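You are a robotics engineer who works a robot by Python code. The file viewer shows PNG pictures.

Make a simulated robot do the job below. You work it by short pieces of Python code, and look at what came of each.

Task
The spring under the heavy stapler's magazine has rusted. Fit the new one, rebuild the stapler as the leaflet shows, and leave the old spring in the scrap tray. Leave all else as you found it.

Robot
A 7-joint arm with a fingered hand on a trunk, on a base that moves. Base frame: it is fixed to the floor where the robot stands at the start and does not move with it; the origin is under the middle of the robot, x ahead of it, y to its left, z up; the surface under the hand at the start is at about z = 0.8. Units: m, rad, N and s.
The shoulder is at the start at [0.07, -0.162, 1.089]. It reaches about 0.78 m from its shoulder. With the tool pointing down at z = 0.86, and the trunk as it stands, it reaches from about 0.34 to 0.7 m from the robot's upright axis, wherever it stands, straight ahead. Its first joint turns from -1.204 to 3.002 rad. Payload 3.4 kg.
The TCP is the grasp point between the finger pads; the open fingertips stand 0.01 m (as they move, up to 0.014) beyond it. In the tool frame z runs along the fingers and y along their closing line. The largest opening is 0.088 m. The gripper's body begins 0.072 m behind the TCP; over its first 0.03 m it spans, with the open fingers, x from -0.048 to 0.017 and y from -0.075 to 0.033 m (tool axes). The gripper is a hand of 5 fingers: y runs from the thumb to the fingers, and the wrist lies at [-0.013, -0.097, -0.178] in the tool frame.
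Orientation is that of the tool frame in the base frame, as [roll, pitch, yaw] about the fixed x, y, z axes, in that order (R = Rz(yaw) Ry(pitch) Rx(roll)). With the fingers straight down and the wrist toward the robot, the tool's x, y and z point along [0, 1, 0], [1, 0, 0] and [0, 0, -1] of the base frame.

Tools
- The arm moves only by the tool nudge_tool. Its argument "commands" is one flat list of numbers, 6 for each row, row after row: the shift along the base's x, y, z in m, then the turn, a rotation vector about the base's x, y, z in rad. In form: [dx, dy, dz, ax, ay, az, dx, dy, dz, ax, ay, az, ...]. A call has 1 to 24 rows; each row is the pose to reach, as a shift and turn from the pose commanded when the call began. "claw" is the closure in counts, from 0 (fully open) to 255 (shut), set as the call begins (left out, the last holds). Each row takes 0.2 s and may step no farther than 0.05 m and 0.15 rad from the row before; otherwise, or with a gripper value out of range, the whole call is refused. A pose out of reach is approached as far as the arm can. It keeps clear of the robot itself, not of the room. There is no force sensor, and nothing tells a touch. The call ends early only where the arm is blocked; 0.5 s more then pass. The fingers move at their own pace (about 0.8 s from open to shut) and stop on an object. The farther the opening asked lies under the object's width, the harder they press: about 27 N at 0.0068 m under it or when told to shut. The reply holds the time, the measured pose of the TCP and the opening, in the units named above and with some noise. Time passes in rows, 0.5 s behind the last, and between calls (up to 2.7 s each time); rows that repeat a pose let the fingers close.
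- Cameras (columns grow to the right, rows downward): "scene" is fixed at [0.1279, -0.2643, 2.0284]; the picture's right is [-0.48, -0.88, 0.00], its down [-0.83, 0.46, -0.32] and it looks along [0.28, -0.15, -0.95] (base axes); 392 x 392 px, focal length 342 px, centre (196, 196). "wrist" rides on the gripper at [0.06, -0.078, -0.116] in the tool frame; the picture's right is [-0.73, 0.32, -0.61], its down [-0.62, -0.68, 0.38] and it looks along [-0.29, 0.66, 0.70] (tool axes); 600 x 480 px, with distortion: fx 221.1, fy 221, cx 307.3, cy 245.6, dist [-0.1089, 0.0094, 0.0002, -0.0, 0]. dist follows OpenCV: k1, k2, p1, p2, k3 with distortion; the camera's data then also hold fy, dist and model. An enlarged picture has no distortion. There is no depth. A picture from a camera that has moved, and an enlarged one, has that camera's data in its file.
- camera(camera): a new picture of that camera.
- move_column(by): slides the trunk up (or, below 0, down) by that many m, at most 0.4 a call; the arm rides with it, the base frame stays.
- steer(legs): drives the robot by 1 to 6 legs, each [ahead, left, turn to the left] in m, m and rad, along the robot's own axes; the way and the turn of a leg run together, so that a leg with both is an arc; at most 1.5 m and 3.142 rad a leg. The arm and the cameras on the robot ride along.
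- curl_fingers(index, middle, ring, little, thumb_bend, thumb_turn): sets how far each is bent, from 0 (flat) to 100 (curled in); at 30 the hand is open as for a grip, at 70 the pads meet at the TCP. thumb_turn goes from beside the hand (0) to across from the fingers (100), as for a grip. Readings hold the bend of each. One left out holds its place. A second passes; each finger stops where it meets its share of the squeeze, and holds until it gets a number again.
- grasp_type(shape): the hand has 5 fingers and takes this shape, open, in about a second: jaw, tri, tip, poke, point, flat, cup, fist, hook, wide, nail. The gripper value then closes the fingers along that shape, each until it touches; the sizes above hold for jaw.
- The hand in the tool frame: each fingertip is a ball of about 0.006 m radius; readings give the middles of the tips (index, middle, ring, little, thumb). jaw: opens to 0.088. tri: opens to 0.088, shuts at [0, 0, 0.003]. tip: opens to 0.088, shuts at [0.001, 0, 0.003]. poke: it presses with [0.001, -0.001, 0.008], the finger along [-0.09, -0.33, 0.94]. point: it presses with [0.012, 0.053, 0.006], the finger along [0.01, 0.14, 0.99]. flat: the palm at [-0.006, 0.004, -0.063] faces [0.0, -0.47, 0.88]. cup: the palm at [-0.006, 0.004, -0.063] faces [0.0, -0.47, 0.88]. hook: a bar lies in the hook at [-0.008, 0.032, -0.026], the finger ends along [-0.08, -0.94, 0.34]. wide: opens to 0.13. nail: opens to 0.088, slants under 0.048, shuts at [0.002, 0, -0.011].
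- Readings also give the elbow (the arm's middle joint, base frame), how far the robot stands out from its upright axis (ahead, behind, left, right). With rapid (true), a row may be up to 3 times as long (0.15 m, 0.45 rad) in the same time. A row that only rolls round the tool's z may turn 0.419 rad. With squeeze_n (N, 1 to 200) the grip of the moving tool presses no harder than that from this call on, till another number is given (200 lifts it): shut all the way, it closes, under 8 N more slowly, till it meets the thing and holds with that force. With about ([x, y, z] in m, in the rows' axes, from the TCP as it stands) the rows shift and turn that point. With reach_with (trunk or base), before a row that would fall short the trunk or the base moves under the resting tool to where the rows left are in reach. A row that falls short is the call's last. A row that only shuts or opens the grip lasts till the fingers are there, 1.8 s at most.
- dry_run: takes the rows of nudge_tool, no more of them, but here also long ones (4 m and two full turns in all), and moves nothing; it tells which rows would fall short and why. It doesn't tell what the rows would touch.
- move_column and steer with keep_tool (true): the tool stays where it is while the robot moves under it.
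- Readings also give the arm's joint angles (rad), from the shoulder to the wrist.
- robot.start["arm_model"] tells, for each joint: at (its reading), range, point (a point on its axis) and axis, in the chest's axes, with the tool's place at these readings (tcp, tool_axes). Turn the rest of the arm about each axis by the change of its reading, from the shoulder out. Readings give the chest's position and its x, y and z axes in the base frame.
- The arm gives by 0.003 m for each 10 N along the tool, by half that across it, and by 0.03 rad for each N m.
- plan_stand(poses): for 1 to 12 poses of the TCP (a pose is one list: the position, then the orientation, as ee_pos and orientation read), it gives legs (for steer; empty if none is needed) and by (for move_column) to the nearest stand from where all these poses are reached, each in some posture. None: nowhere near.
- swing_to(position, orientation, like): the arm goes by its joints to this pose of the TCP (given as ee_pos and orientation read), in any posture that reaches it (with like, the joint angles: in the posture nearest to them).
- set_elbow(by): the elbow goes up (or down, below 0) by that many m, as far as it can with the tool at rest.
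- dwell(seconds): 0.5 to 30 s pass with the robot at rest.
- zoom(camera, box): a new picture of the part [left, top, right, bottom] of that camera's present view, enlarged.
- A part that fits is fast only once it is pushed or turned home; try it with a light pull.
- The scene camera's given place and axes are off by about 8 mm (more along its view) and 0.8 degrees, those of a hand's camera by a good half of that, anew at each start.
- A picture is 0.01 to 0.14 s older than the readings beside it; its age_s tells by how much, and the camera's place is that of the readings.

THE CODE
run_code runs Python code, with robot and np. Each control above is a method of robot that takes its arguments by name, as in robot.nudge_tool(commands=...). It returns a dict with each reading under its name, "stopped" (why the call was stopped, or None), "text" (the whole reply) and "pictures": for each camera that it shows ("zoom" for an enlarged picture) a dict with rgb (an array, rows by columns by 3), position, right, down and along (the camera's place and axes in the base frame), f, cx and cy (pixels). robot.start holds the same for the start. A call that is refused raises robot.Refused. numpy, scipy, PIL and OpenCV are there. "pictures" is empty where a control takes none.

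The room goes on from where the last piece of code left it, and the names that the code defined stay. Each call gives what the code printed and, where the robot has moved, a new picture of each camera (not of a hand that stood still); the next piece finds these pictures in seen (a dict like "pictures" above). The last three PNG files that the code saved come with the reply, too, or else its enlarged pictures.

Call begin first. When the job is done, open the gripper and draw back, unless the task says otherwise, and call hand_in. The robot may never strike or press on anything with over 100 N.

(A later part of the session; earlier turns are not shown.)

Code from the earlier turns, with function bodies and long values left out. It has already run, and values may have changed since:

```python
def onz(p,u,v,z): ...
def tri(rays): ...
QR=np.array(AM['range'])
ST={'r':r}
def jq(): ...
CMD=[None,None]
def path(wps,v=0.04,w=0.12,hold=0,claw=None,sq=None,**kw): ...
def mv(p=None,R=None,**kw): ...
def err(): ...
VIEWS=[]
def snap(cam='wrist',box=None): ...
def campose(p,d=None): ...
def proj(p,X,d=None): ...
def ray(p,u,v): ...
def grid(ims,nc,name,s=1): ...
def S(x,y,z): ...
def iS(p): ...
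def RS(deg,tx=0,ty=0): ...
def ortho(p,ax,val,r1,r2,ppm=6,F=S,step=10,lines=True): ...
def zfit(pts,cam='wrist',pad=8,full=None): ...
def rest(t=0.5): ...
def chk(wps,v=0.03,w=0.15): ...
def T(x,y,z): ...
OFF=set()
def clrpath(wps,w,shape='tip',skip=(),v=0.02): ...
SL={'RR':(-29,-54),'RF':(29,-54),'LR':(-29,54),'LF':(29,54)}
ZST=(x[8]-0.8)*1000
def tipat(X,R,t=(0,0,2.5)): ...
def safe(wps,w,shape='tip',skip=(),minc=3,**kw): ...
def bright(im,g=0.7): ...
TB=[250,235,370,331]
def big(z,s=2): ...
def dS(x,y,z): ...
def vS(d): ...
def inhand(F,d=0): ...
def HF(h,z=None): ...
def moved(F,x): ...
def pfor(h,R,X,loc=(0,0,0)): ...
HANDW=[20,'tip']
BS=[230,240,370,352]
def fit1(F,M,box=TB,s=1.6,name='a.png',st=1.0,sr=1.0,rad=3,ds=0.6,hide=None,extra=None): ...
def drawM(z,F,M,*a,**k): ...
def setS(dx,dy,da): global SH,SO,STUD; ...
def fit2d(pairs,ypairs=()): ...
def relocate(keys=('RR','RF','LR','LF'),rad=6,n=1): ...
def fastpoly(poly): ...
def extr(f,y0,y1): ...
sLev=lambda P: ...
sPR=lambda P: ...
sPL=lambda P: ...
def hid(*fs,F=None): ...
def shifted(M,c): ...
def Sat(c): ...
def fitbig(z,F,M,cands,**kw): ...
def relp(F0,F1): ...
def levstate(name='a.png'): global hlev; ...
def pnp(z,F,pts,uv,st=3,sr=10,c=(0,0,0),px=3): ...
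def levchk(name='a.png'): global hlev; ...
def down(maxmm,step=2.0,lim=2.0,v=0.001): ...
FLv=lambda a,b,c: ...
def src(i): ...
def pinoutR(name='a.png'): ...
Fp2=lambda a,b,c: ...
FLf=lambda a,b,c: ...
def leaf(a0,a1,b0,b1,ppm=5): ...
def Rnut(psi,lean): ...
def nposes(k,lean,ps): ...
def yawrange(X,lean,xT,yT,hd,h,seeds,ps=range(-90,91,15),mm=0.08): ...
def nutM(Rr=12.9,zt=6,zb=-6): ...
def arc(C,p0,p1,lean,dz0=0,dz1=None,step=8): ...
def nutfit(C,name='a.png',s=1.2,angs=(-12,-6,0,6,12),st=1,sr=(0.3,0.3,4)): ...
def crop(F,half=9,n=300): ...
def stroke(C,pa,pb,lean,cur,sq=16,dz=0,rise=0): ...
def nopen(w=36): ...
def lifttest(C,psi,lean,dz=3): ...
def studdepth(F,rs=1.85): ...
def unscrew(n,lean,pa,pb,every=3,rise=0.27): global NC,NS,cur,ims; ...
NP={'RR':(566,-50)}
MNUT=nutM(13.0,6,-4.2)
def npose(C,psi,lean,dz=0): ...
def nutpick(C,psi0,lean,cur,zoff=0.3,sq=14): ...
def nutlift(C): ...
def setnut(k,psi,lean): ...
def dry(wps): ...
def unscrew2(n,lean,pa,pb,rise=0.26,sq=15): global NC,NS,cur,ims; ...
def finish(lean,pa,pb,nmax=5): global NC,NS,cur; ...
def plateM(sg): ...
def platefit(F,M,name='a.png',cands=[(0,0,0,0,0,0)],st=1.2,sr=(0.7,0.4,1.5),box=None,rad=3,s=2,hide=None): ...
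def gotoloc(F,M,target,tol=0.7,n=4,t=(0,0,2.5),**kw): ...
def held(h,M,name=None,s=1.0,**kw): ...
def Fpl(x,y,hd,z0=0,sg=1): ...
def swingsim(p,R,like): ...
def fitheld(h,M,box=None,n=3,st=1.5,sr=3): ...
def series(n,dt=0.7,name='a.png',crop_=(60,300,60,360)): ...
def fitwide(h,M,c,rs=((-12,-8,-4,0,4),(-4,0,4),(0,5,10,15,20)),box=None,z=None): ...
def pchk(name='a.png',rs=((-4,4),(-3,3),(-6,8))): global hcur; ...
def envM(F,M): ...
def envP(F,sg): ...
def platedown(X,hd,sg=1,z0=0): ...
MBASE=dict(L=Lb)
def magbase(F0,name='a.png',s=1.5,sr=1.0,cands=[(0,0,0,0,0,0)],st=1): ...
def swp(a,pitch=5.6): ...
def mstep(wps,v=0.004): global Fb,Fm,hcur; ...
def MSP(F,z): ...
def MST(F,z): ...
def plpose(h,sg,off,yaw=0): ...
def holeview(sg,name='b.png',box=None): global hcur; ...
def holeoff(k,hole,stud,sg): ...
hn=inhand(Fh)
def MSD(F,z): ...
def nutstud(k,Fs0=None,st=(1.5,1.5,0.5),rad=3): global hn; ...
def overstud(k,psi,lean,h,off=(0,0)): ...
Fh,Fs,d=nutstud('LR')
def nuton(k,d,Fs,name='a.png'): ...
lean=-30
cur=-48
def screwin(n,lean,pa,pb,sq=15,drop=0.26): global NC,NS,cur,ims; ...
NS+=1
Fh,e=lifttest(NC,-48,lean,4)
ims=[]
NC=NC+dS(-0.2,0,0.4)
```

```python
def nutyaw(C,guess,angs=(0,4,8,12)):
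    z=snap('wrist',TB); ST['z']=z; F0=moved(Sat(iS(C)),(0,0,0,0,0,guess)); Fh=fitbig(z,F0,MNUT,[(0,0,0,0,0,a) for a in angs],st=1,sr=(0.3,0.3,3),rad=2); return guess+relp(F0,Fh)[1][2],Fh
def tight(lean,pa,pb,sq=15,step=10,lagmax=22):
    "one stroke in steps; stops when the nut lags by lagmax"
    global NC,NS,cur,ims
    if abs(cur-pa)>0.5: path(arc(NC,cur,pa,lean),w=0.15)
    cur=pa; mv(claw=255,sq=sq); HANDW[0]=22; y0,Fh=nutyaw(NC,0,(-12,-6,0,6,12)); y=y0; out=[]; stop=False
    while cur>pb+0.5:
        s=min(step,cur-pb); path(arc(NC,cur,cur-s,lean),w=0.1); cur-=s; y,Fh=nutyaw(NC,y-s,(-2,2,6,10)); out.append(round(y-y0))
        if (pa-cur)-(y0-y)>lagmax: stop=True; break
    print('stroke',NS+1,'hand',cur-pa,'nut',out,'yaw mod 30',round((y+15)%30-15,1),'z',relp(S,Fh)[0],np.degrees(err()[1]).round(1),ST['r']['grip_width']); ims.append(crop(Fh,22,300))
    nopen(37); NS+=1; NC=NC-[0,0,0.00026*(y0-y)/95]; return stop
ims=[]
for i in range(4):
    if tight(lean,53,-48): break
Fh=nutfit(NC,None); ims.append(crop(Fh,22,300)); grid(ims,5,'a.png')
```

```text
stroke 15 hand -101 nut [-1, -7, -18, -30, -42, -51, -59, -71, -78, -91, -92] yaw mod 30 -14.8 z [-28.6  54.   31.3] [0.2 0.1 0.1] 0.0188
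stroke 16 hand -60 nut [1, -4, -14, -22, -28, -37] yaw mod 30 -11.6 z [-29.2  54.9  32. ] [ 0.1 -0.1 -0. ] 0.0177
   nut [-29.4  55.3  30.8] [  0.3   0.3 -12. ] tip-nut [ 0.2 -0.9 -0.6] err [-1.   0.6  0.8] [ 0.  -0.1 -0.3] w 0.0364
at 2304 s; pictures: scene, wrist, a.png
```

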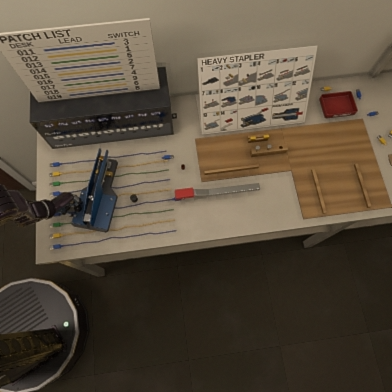

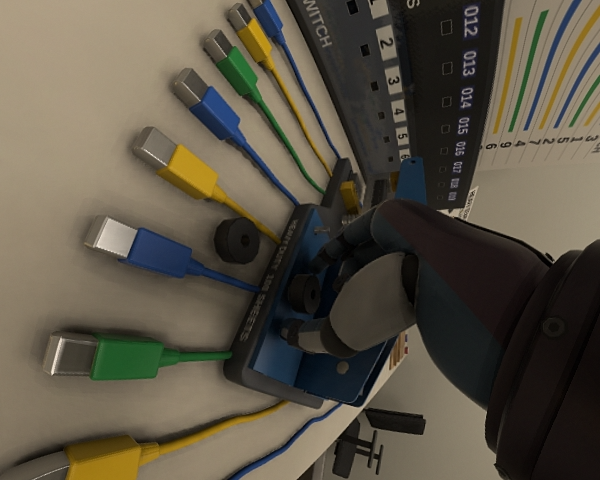

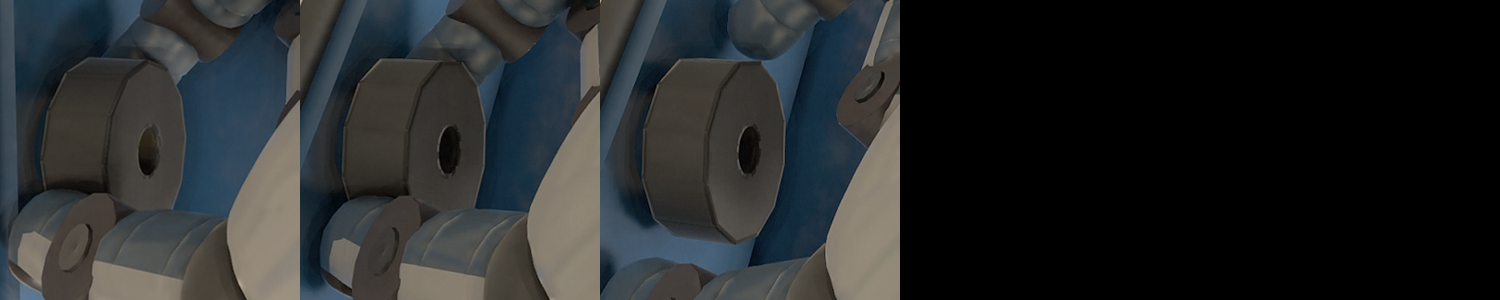

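```python
def tight(lean,pa,pb,sq=16,step=10):
    "one stroke in steps; stops when the nut has stood still for 3 steps"
    global NC,NS,cur,ims
    if abs(cur-pa)>0.5: path(arc(NC,cur,pa,lean),w=0.15)
    cur=pa; mv(claw=255,sq=sq); HANDW[0]=22; y0,Fh=nutyaw(NC,0,(-12,-6,0,6,12)); y=y0; out=[0]; stop=False; ws=[]
    while cur>pb+0.5:
        s=min(step,cur-pb); path(arc(NC,cur,cur-s,lean),w=0.1); cur-=s; y,Fh=nutyaw(NC,y-s/2,(-7,-2,2,6)); out.append(round(y-y0)); ws.append(round(np.degrees(err()[1])[2],1))
        if len(out)>4 and out[-4]-out[-1]<4: stop=True; break
    print('stroke',NS+1,'hand',cur-pa,'nut',out,'yaw mod 30',round((y+15)%30-15,1),'z',relp(S,Fh)[0],ws,ST['r']['grip_width']); ims.append(crop(Fh,22,300))
    nopen(37); NS+=1; NC=NC-[0,0,0.00026*(y0-y)/95]; return stop
ims=[]; print(iS(NC))
for i in range(3):
    if tight(lean,53,-48): break
Fh=nutfit(NC,None); ims.append(crop(Fh,22,300)); grid(ims,5,'a.png')
```

```text
[-29.      54.3     31.1672]
stroke 17 hand -100 nut [0, -1, -1, -9, -17, -21, -35, -43, -47, -46, -46] yaw mod 30 2.0 z [-28.5  55.5  31.7] [np.float64(-0.0), np.float64(0.5), np.float64(0.2), np.float64(0.3), np.float64(0.5), np.float64(0.4), np.float64(0.2), np.float64(-0.1), np.float64(0.2), np.float64(-0.1)] 0.0137
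   nut [-29.5  56.8  31.2] [ 0.3 -0.1  1.7] tip-nut [-0.9 -1.4 -0.9] err [ 0.6  0.6 -0.6] [ 0.1  0.  -0.1] w 0.0379
at 2317 s; pictures: scene, wrist, a.png
```

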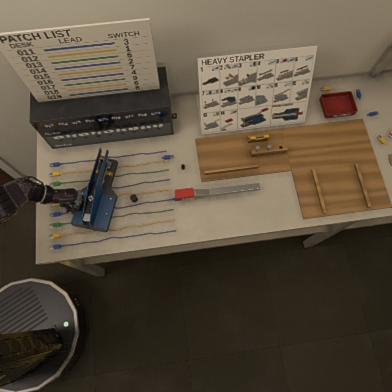

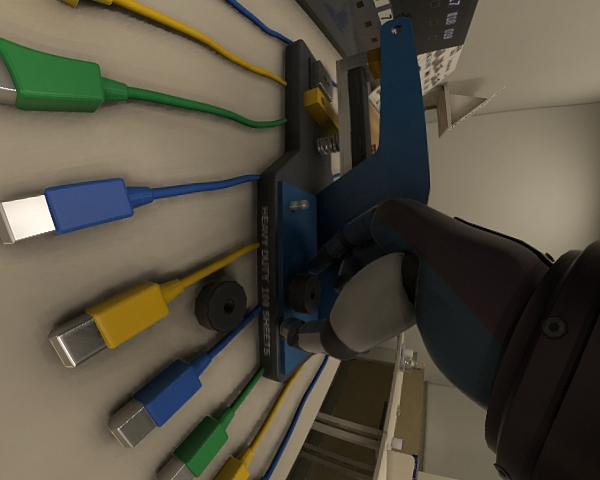

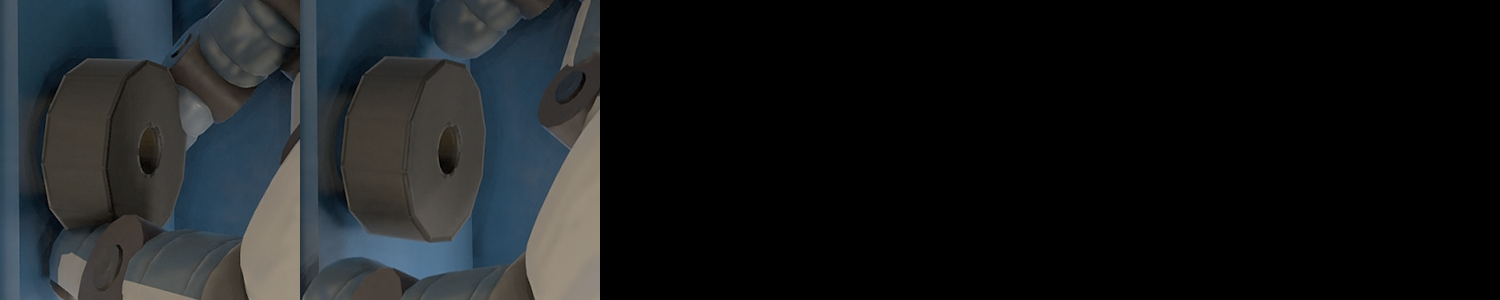

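```python
def snug(lean,pa,pb,sq=22,step=10):
    global cur
    path(arc(NC,cur,pa,lean),w=0.15); cur=pa; y00,_=nutyaw(NC,0,(-12,-6,0,6,12)); mv(claw=255,sq=sq); y0,Fh=nutyaw(NC,y00,(-4,0,4)); y=y0; out=[]
    while cur>pb+0.5:
        path(arc(NC,cur,cur-step,lean),w=0.1); cur-=step; y,Fh=nutyaw(NC,y,(-9,-4,0)); out.append(round(y,1)); ims.append(crop(Fh,22,300))
    wd=ST['r']['grip_width']; nopen(37); y1,Fh=nutyaw(NC,y,(-4,0,4)); print('snug: yaw',round(y00,1),round(y0,1),[float(a) for a in out],'after',round(y1,1),wd,relp(S,Fh)[0]); return y1-y00
ims=[]; snug(lean,20,-30); grid(ims,5,'a.png')
```

```text
snug: yaw 0.6 1.6 [0.5, -0.7, 1.1, -0.1, 0.6] after -2.0 0.0102 [-29.2  58.2  31. ]
at 2327 s; pictures: scene, wrist, a.png
```

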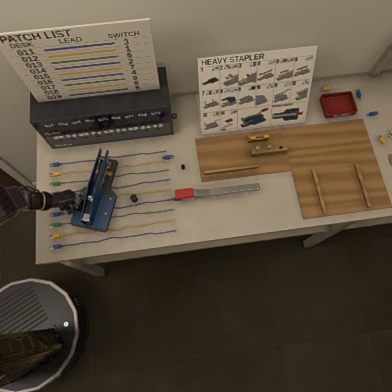

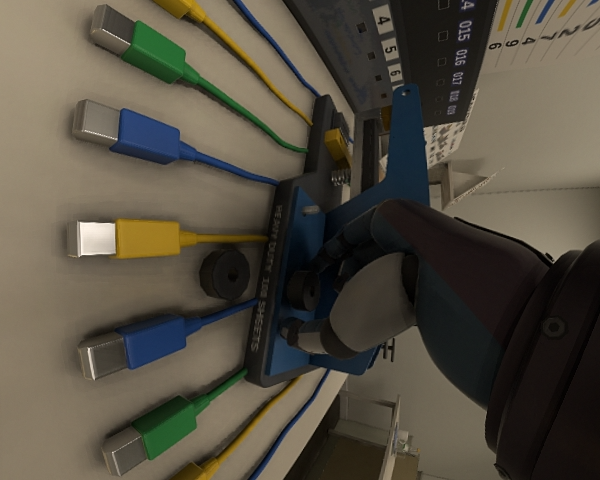

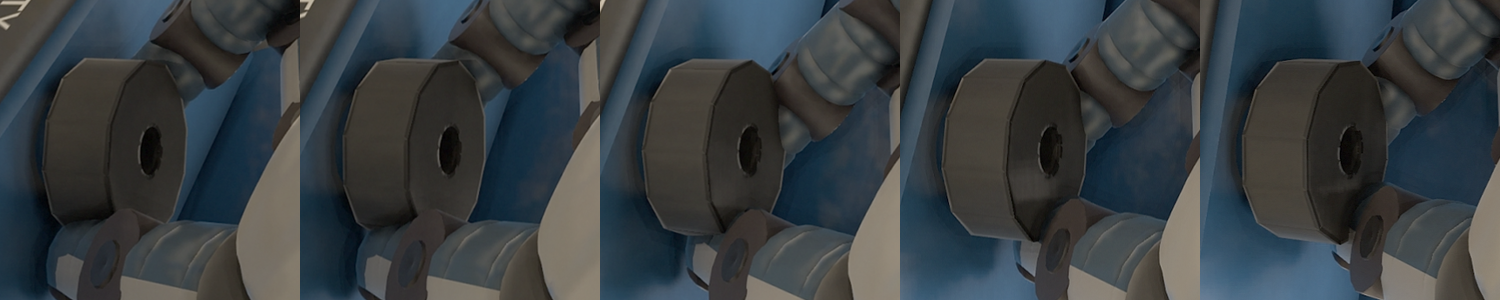

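```python
STUD={k:S(a,b,ZST) for k,(a,b) in SL.items()}; OFF.discard('nutLR')
mv(CMD[0]+[0,0,0.03],v=0.005); safe([(tipat(S(20,90,130),RS(-30,-15)),RS(-30,-15)),(tipat(S(30,-10,200),RS(-30)),RS(-30))],37,v=0.025); rest(); print(jq())
print(relocate(('RR','RF','LF'),rad=8))
z=zfit([S(x,y,16) for x in (-90,190) for y in (-75,75)],pad=0); zb=big(z,2); drawM(zb,S,MBASE,(255,0,0)); grid([zb['rgb']],1,'a.png')
```

```text
[ 0.304  2.018 -1.574  1.634  0.353 -0.257  2.407]
1
None
at 2331 s; pictures: scene, wrist, c.png, a.png
```

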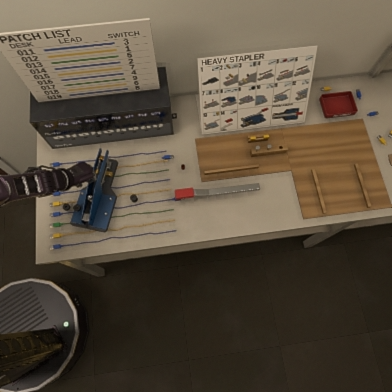

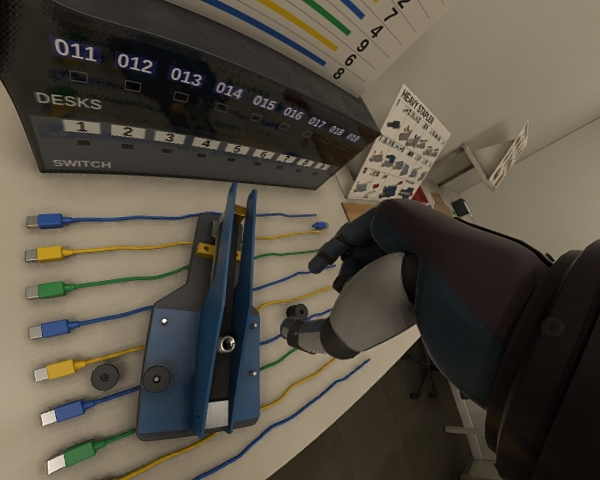

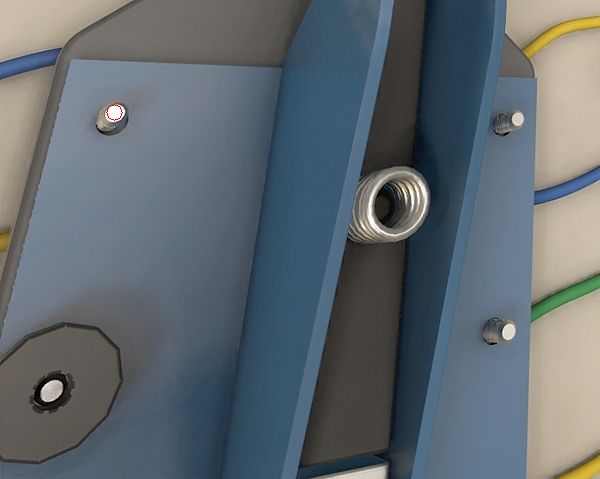

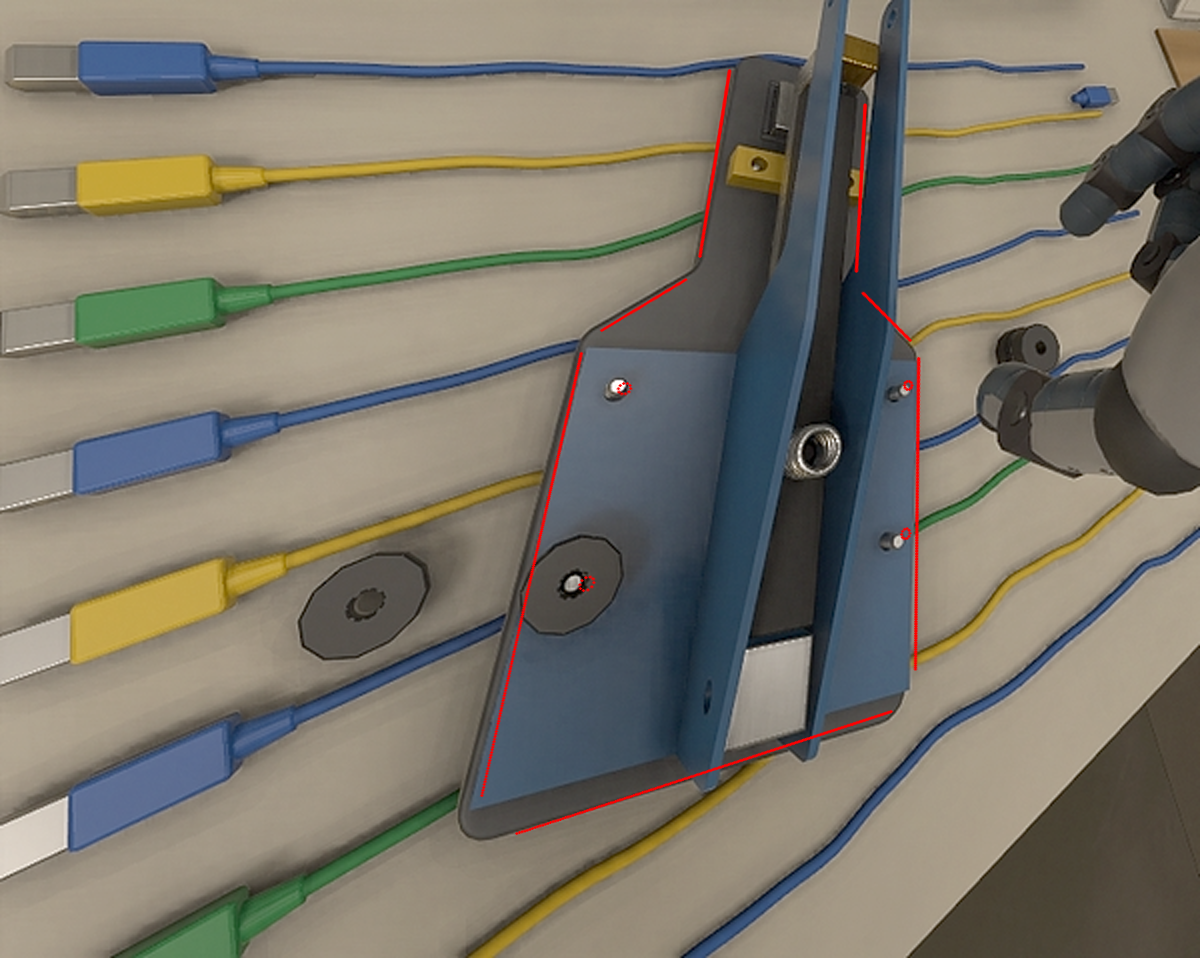

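```python
zr=VIEWS[-3]; print(zr['box'])
prs=[(SL[k],iS(onz(zr,*uv,STUD[k][2]))) for k,uv in dict(LF=(114,112),LR=(51,390),RF=(517,119),RR=(508,330)).items()]; print(prs); r=fit2d(prs); print(r)
setS(*r[:3]); zb=big(z,2); drawM(zb,S,MBASE,(255,0,0)); grid([zb['rgb']],1,'a.png'); grid([ortho(z,'z',107,(20,200),(-30,30),6,S,10),ortho(z,'z',20,(-100,60),(-75,75),6,S,10)],1,'b.png')
```

```text
[np.float64(150.376965216788), np.float64(297.4210229775847), np.float64(272.9615879322561), np.float64(395.48872114995925)]
[((29, 54), array([30.0557, 56.1325, 33.7717])), ((-29, 54), array([-28.3672,  57.6403,  33.7717])), ((29, -54), array([ 26.7808, -52.4393,  33.7717])), ((-29, -54), array([-31.1225, -50.8568,  33.7717]))]
fit2d [-0.66  2.62 -1.58] [-0.2 -0.3  0.2 -0.2  0.1  0.3 -0.   0.3]
[-0.6633  2.6192 -1.5757]
stapler now off its first place by [-0.3  3.9  0. ] 0.41
at 2331 s; pictures: a.png, b.png
```

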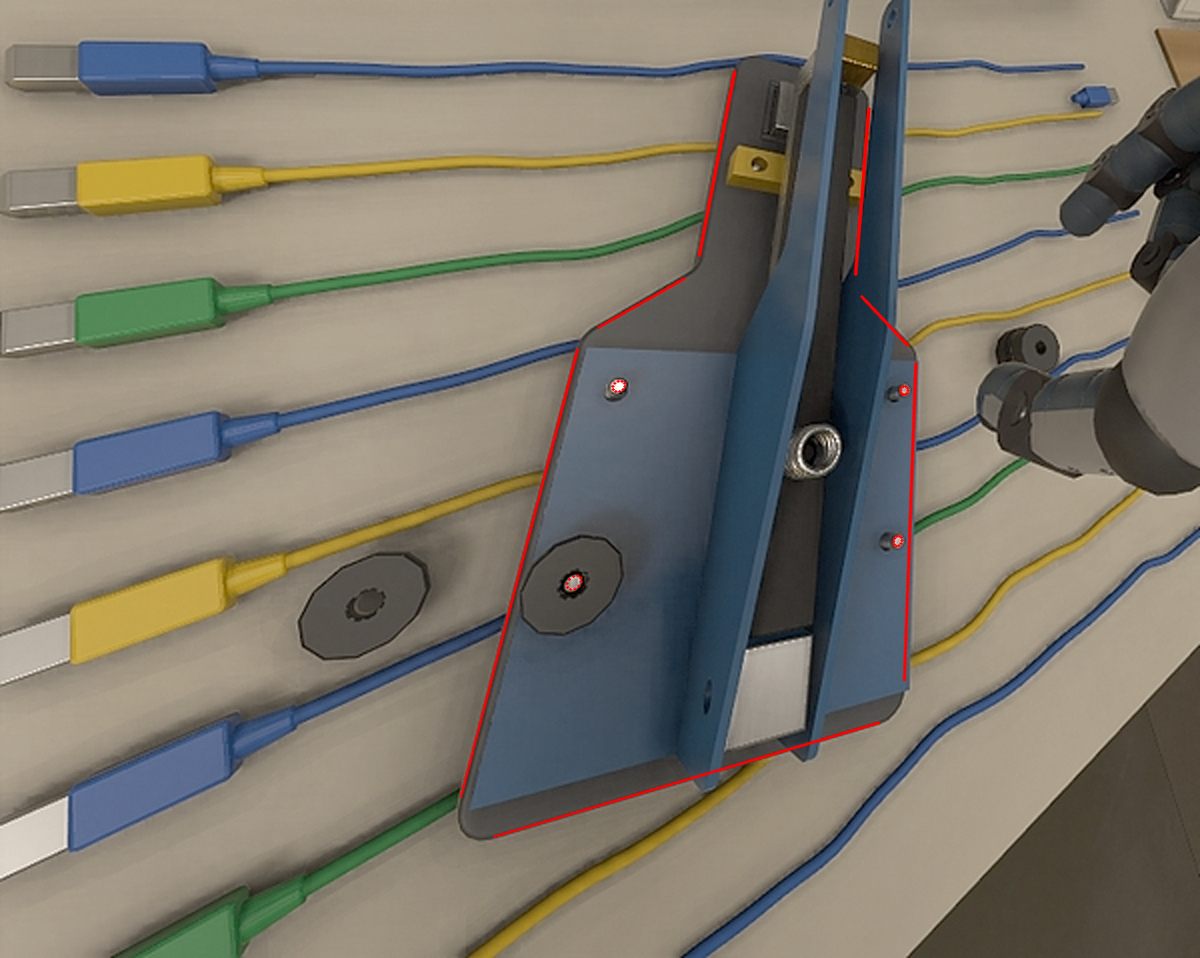

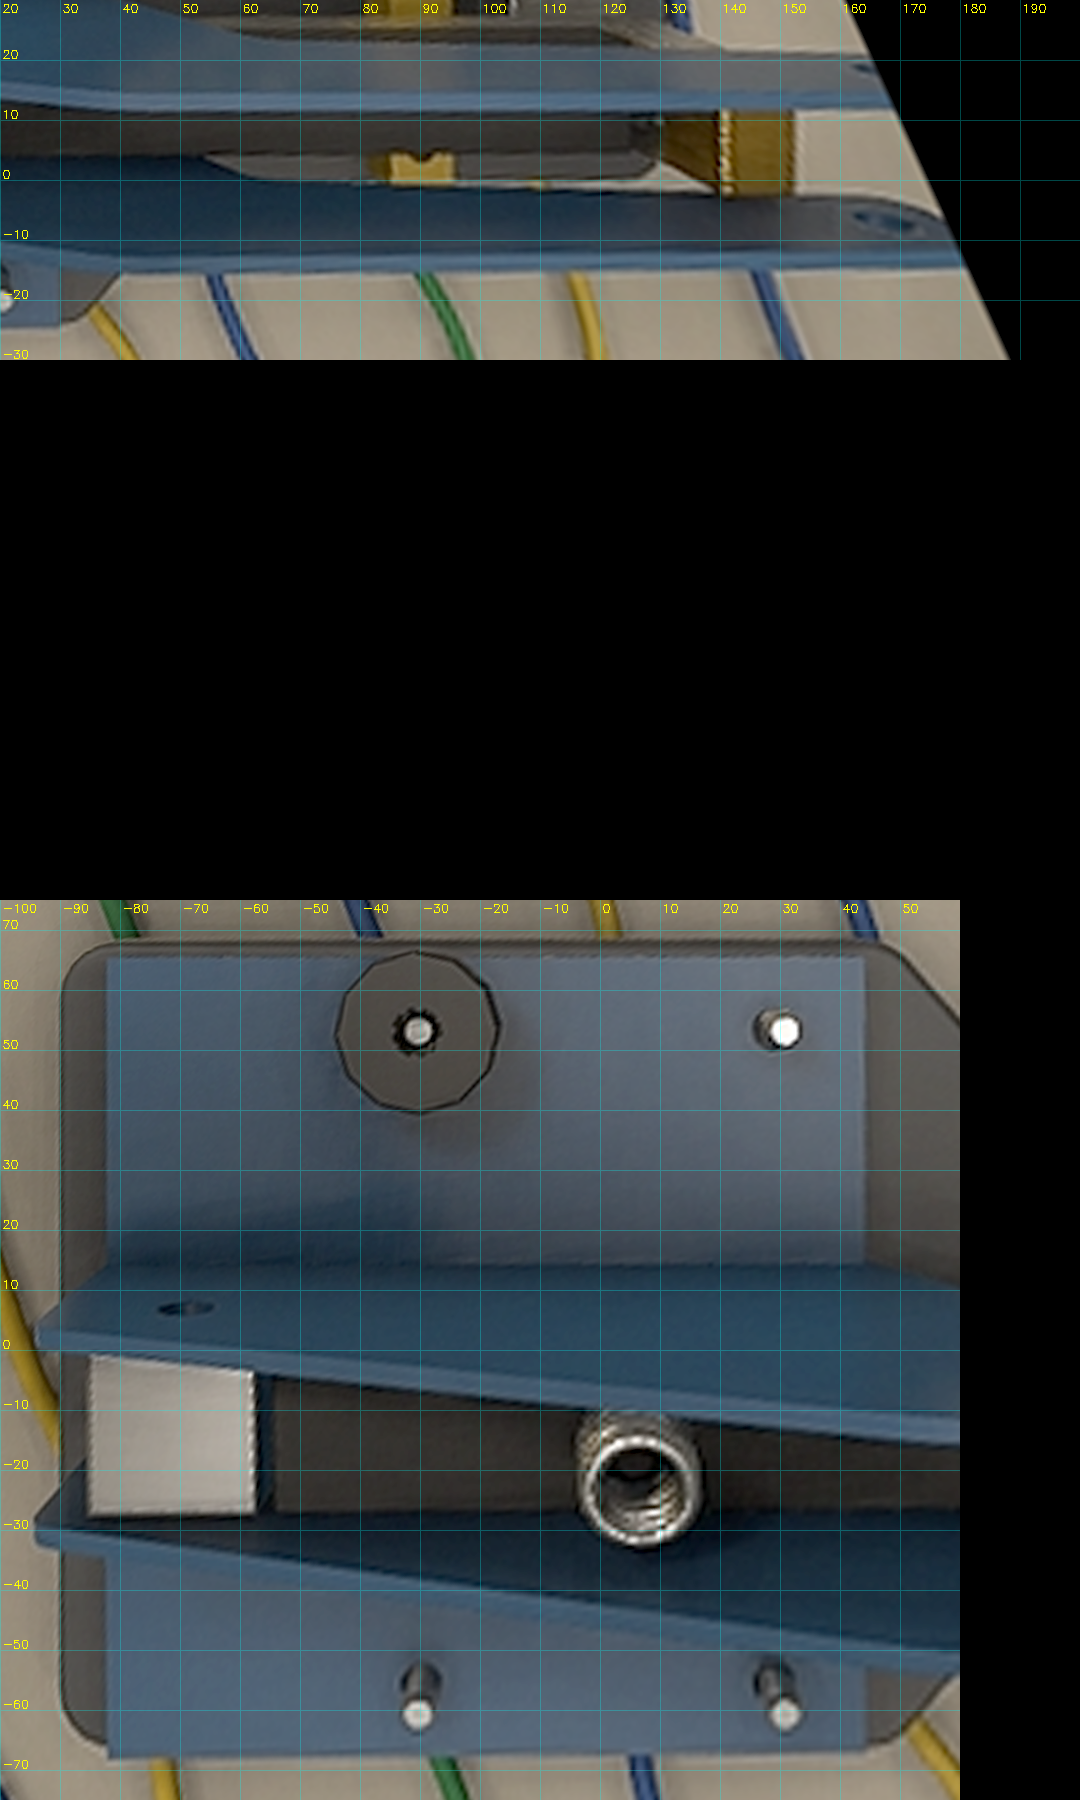

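```python
C=T(*NP['LF'],9.3); w=[(tipat(S(0,90,170),RS(-10,-15)),RS(-10,-15)),npose(C,18,-30,80),npose(C,18,-30,16)]; print(chk(w+[npose(C,18,-30)]),clrpath(w,37),dry(w+[npose(C,18,-30)])[:50]); safe(w,37,v=0.025); rest(); print(jq())
psi=nutpick(C,18,-30,18,zoff=1.2,sq=12); print(psi); mv(CMD[0]+[0,0,0.03],v=0.005); OFF.add('pLF')
Fh=nutfit(CMD[0]+CMD[1]@[0,0,0.0035],None,sr=(3,3,4)); hn=inhand(Fh)
w=[(CMD[0]+[0,0,0.035],None),overstud('LF',30,-30,75,(0,15)),overstud('LF',50,-30,55)]; print(chk(w),clrpath(w,22)); safe(w,22,v=0.015); rest()
Fh,Fs,d=nutstud('LF'); grid([ST['zb']['rgb']],1,'b.png')
```

```text
(0.446, 0.934, array([ 0.08,  1.43, -1.43,  1.65, -0.24, -0.94,  2.  ])) (8.8, 'index', 'pLF') every row is in reach
fingertips at the last pose,
[ 0.103  1.477 -1.45   1.717 -0.229 -0.956  2.   ]
   nut [-27.  101.3   9.5] [0.4 0.2 7.7] tip-nut [ 0.8 -0.7 16.4] err [ 1.1  0.9 -0.2] [ 0.3 -0.2 -0. ] w 0.0377
   nut [-28.  102.1   9.4] [0.4 0.2 7.1] tip-nut [ 1.  -1.7  0.9] err [-0.7 -1.6  0.3] [ 0.1 -0.2 -0. ] w 0.0377
   nut [-28.2 101.5   9.3] [0.3 0.2 6.7] tip-nut [ 0.9 -0.8  1.2] err [-0.7 -0.8  0.1] [ 0.2 -0.  -0.1] w 0.0377
   nut [-28.  100.4   8.7] [ 0.1  0.6 11.8] tip-nut [-0.2  0.   1.1] err [ 0.  -1.2 -0.5] [ 0.1 -0.1 -0. ] w 0.0182
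22.7
   nut [-26.7 102.6  38.8] [-0.2  1.9 11.6] tip-nut [ 0.2 -1.   1.2] err [ 0.3 -1.1  0.1] [ 0.1 -0.1 -0. ] w 0.018
(0.401, 0.981, array([-0.07,  1.56, -1.44,  1.36, -1.22, -0.66,  2.6 ])) (15.0, 'thumb', 'plateL')
  stud [32.2 54.7 34.4] nut [29.5 53.9 55.2] [ 0.5  0.1 37.7] stud-nut [  2.8   0.8 -10.8]
at 2343 s; pictures: scene, wrist, a.png, b.png
```

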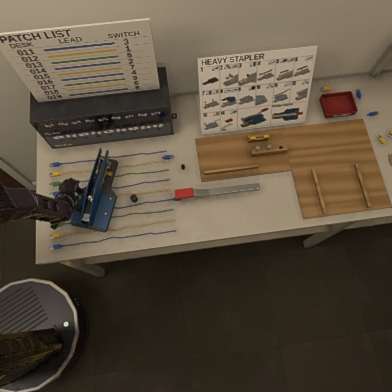

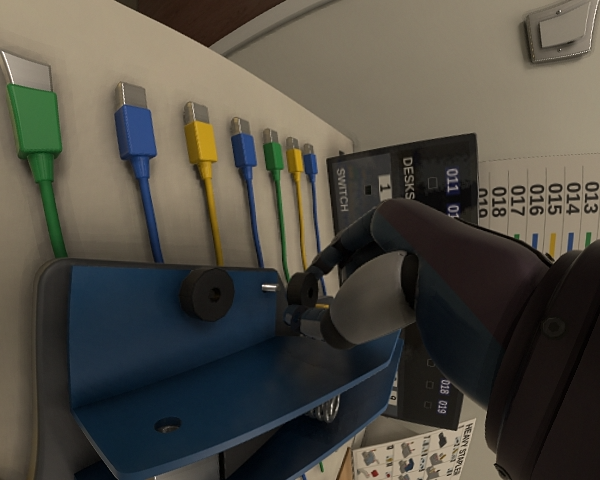

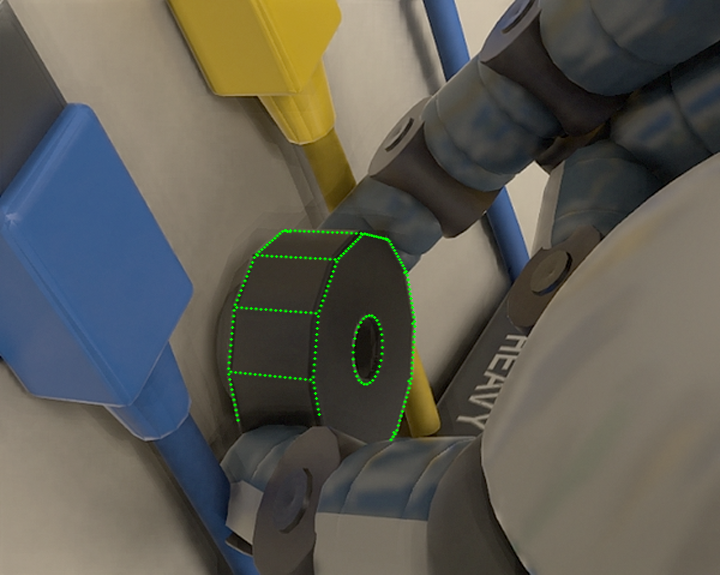

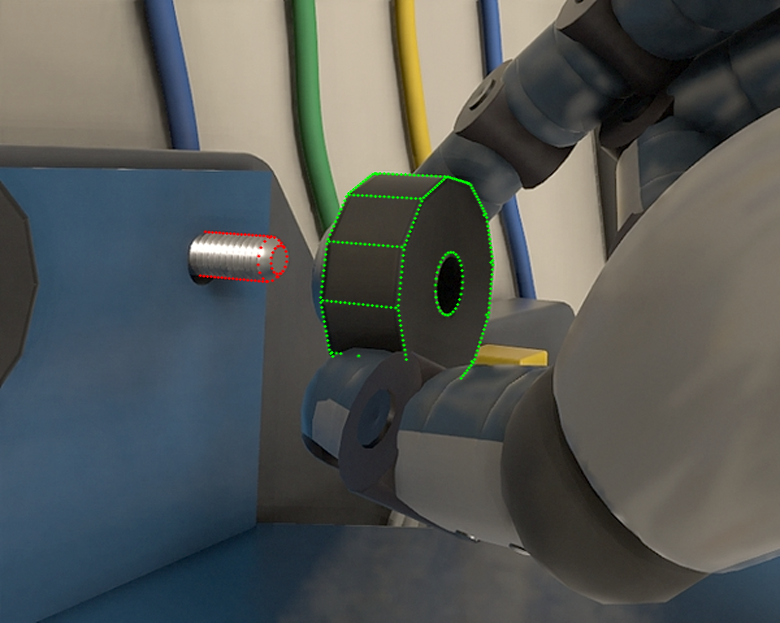

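```python
V1=(ST['z'],Fs); safe([overstud('LF',a,-30,55) for a in (35,20,0,-25)],22); rest(); Fh,Fs,d=nutstud('LF'); ims=[ST['zb']['rgb']]
x,e=tri([ray(z_,*proj(z_,F_(0,0,0))) for z_,F_ in (V1,(ST['z'],Fs))]); print(iS(x),e); XS=iS(x)
safe([overstud('LF',a,-30,55,(XS[0]-29,XS[1]-54)) for a in (0,20,35,50)],22); rest(); Fh,Fs,d=nutstud('LF',Sat(XS),(1,1,0.5)); ims.append(ST['zb']['rgb']); grid(ims,2,'a.png')
```

```text
stud [29.3 53.8 33.8] nut [28.2 54.1 54.3] [  1.    0.4 -38.5] stud-nut [  1.2  -0.5 -10.5]
[29.3726 55.3154 35.611 ] [0.0007, 0.0007]
  stud [28.  54.9 35. ] nut [28.7 55.2 53.7] [-0.4  1.6 36.4] stud-nut [-0.5 -0.1 -8.7]
at 2350 s; pictures: scene, wrist, a.png
```

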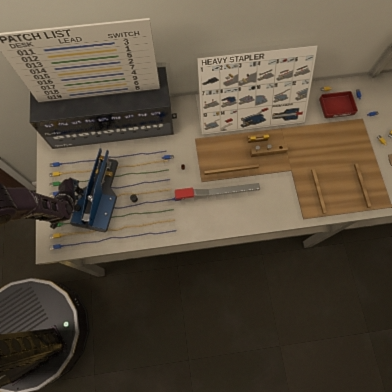

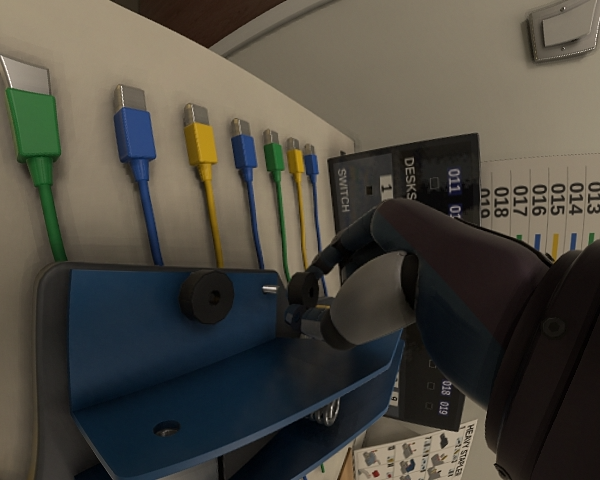

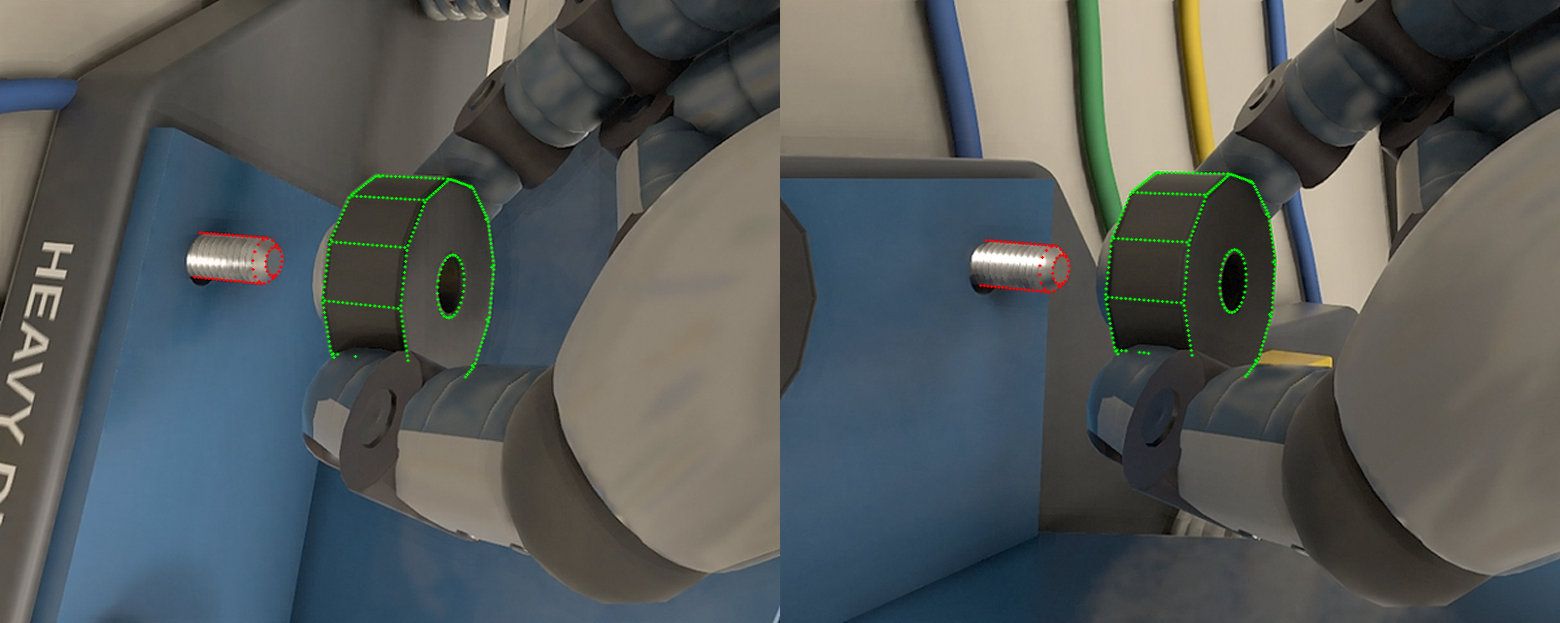

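```python
def nuton(k,X,name='a.png'):
    ims=[]; R=CMD[1]; mv(pfor(hn,R,S(X[0],X[1],48.5)),v=0.002); rest(); Fs=Sat(X)
    for i in range(3):
        D=[];N=[]
        for j in range(3): Fh,Fs2,d=nutstud(k,Fs,(1,1,0.3),2); D.append(d); N.append(iS(Fh(0,0,-10)))
        d=np.mean(D,0); dp=np.array(X)-np.mean(N,0); u=vS(Fs(0,0,0)-campose(ST['z'])[0])[:2]; u/=np.linalg.norm(u); e=d[:2]-0.5*u*(u@(d[:2]-dp[:2])); print(' mean',d.round(1),'prior',dp.round(1),'use',e.round(1))
        if np.hypot(*e)<0.7 or i==2: break
        mv(CMD[0]+dS(e[0]*0.7,e[1]*0.7,0),v=0.001); rest()
    ims.append(ST['zb']['rgb']); mv(CMD[0]+dS(0,0,d[2]+1),v=0.002); g=down(12,step=2,lim=1.8)
    Fh=fit1(HF(hn,snap()),MNUT,box=BS,s=1.3,name=None,st=0.7,sr=2,rad=1.5); print(relp(S,Fh),ST['fit'],iS(CMD[0]+CMD[1]@[0.0009,0,0.0025])); ims.append(ST['zb']['rgb']); grid(ims,2,name); return Fh
Fh=nuton('LF',(29.1,54.7,34.3))
```

```text
stud [30.1 54.7 34.4] nut [29.3 53.3 48.5] [-0.5  1.5 36.8] stud-nut [ 1.1  1.6 -4.1]
  stud [30.1 54.7 34.4] nut [29.4 53.3 48.5] [-0.5  1.5 36.7] stud-nut [ 1.   1.6 -4.1]
  stud [30.1 54.7 34.4] nut [29.4 53.3 48.5] [-0.5  1.5 36.8] stud-nut [ 0.9  1.6 -4.1]
 mean [ 1.   1.6 -4.1] prior [-0.   1.6 -4.2] use [0.5 1.7]
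  stud [31.7 54.6 34.6] nut [31.1 54.3 50.1] [-0.6  1.5 36.9] stud-nut [ 0.8  0.4 -5.4]
  stud [31.8 54.5 34.7] nut [31.1 54.3 50.1] [-0.6  1.5 37. ] stud-nut [ 0.9  0.4 -5.4]
  stud [31.7 54.5 34.6] nut [31.1 54.3 50.1] [-0.6  1.5 36.8] stud-nut [ 0.9  0.4 -5.4]
 mean [ 0.9  0.4 -5.4] prior [-1.7  0.5 -5.8] use [-0.4  0.5]
   down 2 lag 0.7 (start -0.2 ) z 46.2
   down 4 lag 2.0 (start -0.2 ) z 45.6
(array([31. , 54.1, 43.2]), array([-0.7,  0.6, 37.2])) [ 0.3 -0.2  1.1 -0.2 -0.7  0.4] [29.1014 54.9484 40.9262]
at 2355 s; pictures: scene, wrist, a.png
```

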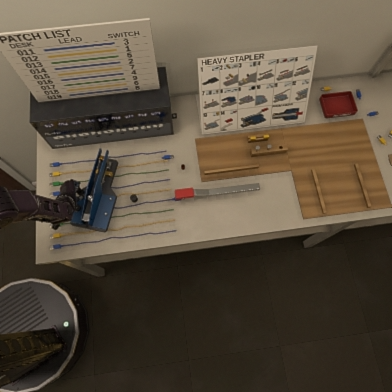

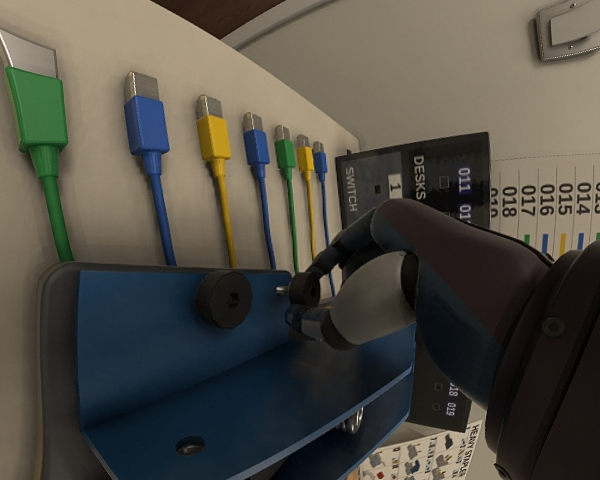

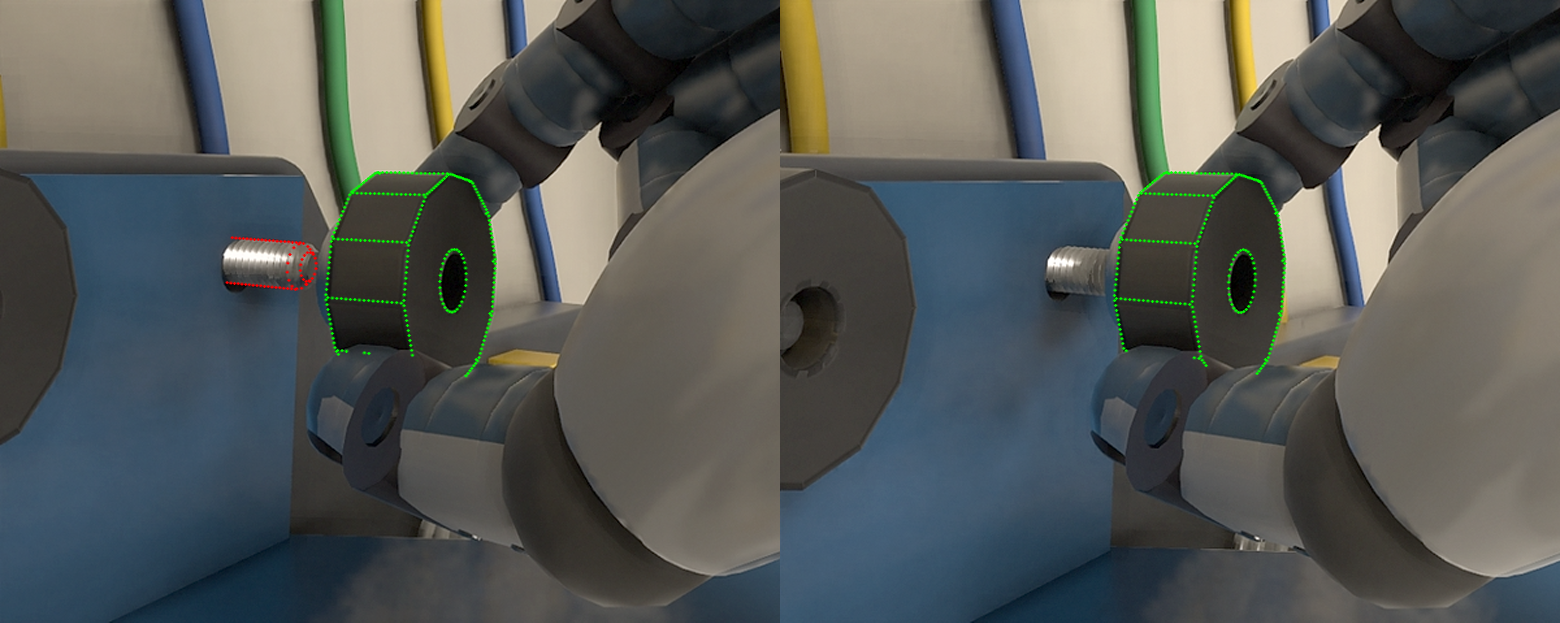

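```python
mv(CMD[0]+dS(0,0,2.5),v=0.001); mv(CMD[0]+dS(-1.4,0,0),v=0.001); g=down(10,step=2,lim=2.0)
Fh=fit1(HF(hn,snap()),MNUT,box=BS,s=1.3,name='a.png',st=0.7,sr=2,rad=1.5); print(relp(S,Fh),ST['fit'],iS(CMD[0]+CMD[1]@[0.0009,0,0.0025]),vS(err()[0]))
```

```text
down 2 lag 1.0 (start -0.2 ) z 45.0
   down 4 lag 2.9 (start -0.2 ) z 44.9
(array([29.5, 54.9, 43.7]), array([-1.8,  0.1, 38.2])) [ 0.4 -0.8  1.7 -1.3 -0.8  1. ] [27.7014 54.9484 39.4262] [ 0.  -2.1  2.3]
at 2358 s; pictures: scene, wrist, a.png
```

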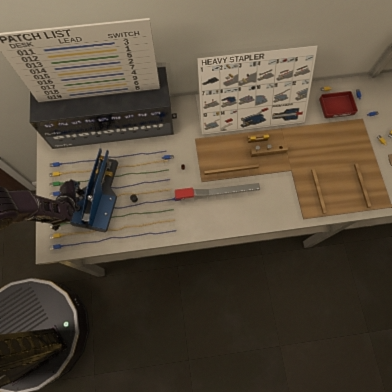

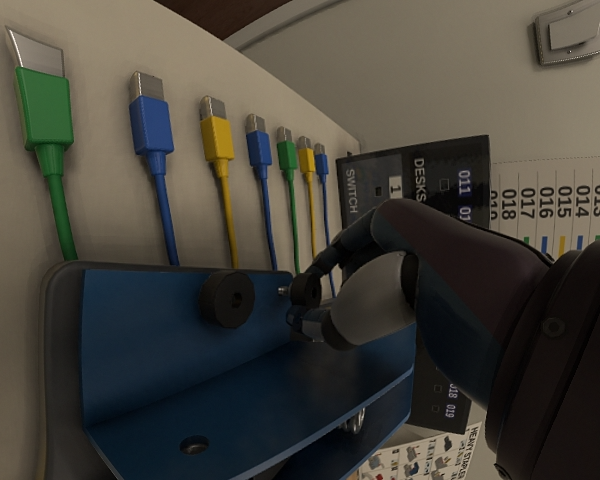

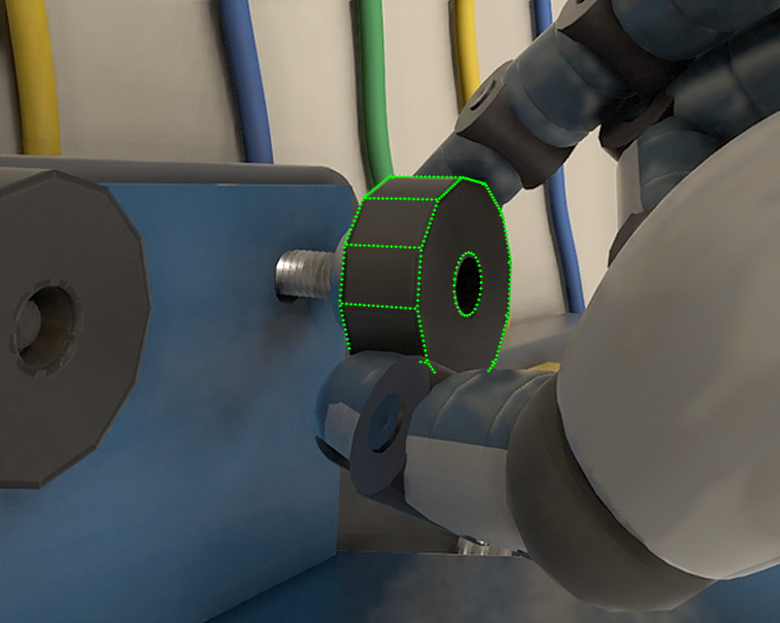

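```python
z=ST['z']; zb=big(z,1.3); B=Fh(0,0,-9.3); P=onz(zb,275,274,B[2]-0.0138); u=(P-campose(z)[0])*[1,1,0]; u/=np.linalg.norm(u); print(vS(P+u*0.0035-B), iS(B))
zz=snap('wrist',[255,260,325,316]); zb=big(zz,1.5); grid([bright(zb['rgb'])],1,'a.png')
```

```text
[  4.6  -1.1 -13.8] [29.5367 54.6477 34.4024]
at 2358 s; pictures: a.png
```

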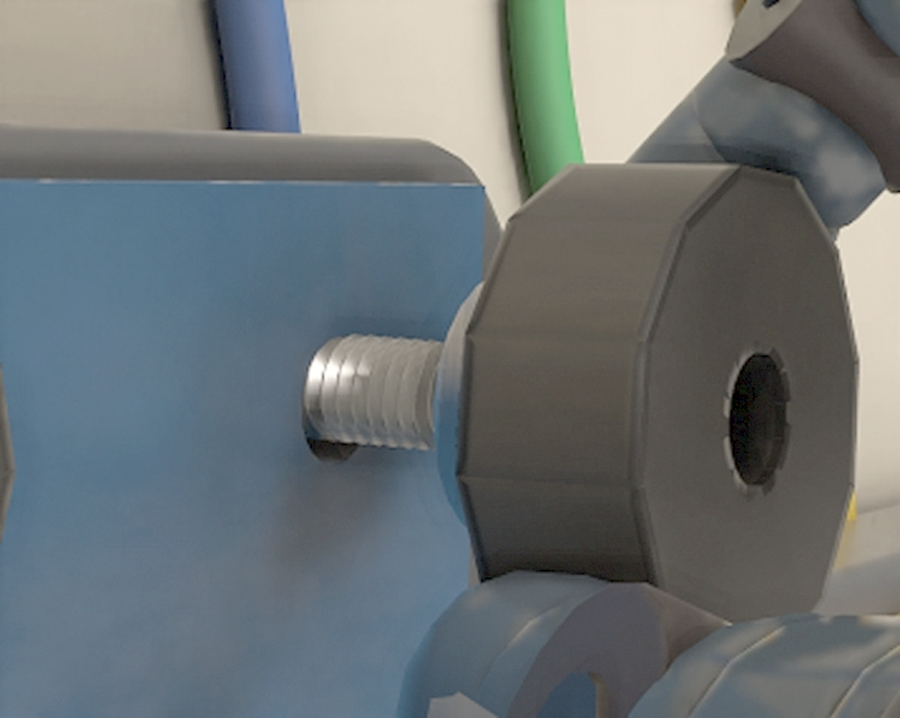

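```python
mv(CMD[0]+dS(0,0,4.5),v=0.001); mv(CMD[0]+dS(3.4,-0.4,0),v=0.001); g=down(10,step=2,lim=2.0)
Fh=fit1(HF(hn,snap()),MNUT,box=BS,s=1.3,name='a.png',st=0.7,sr=2,rad=1.5); print(relp(S,Fh),ST['fit'],iS(CMD[0]+CMD[1]@[0.0009,0,0.0025]),vS(err()[0]))
```

```text
down 2 lag -1.7 (start -1.7 ) z 42.8
   down 4 lag -1.5 (start -1.7 ) z 41.1
   down 6 lag -1.0 (start -1.7 ) z 39.6
   down 8 lag -0.9 (start -1.7 ) z 37.6
   down 10 lag 0.3 (start -1.7 ) z 36.9
(array([32.1, 53.4, 34.1]), array([-0.1, -0.2, 38.6])) [-0.4 -0.8  0.8  0.1 -1.6  1.4] [31.1014 54.5484 33.9262] [-0.   0.7  0.4]
at 2364 s; pictures: scene, wrist, a.png
```

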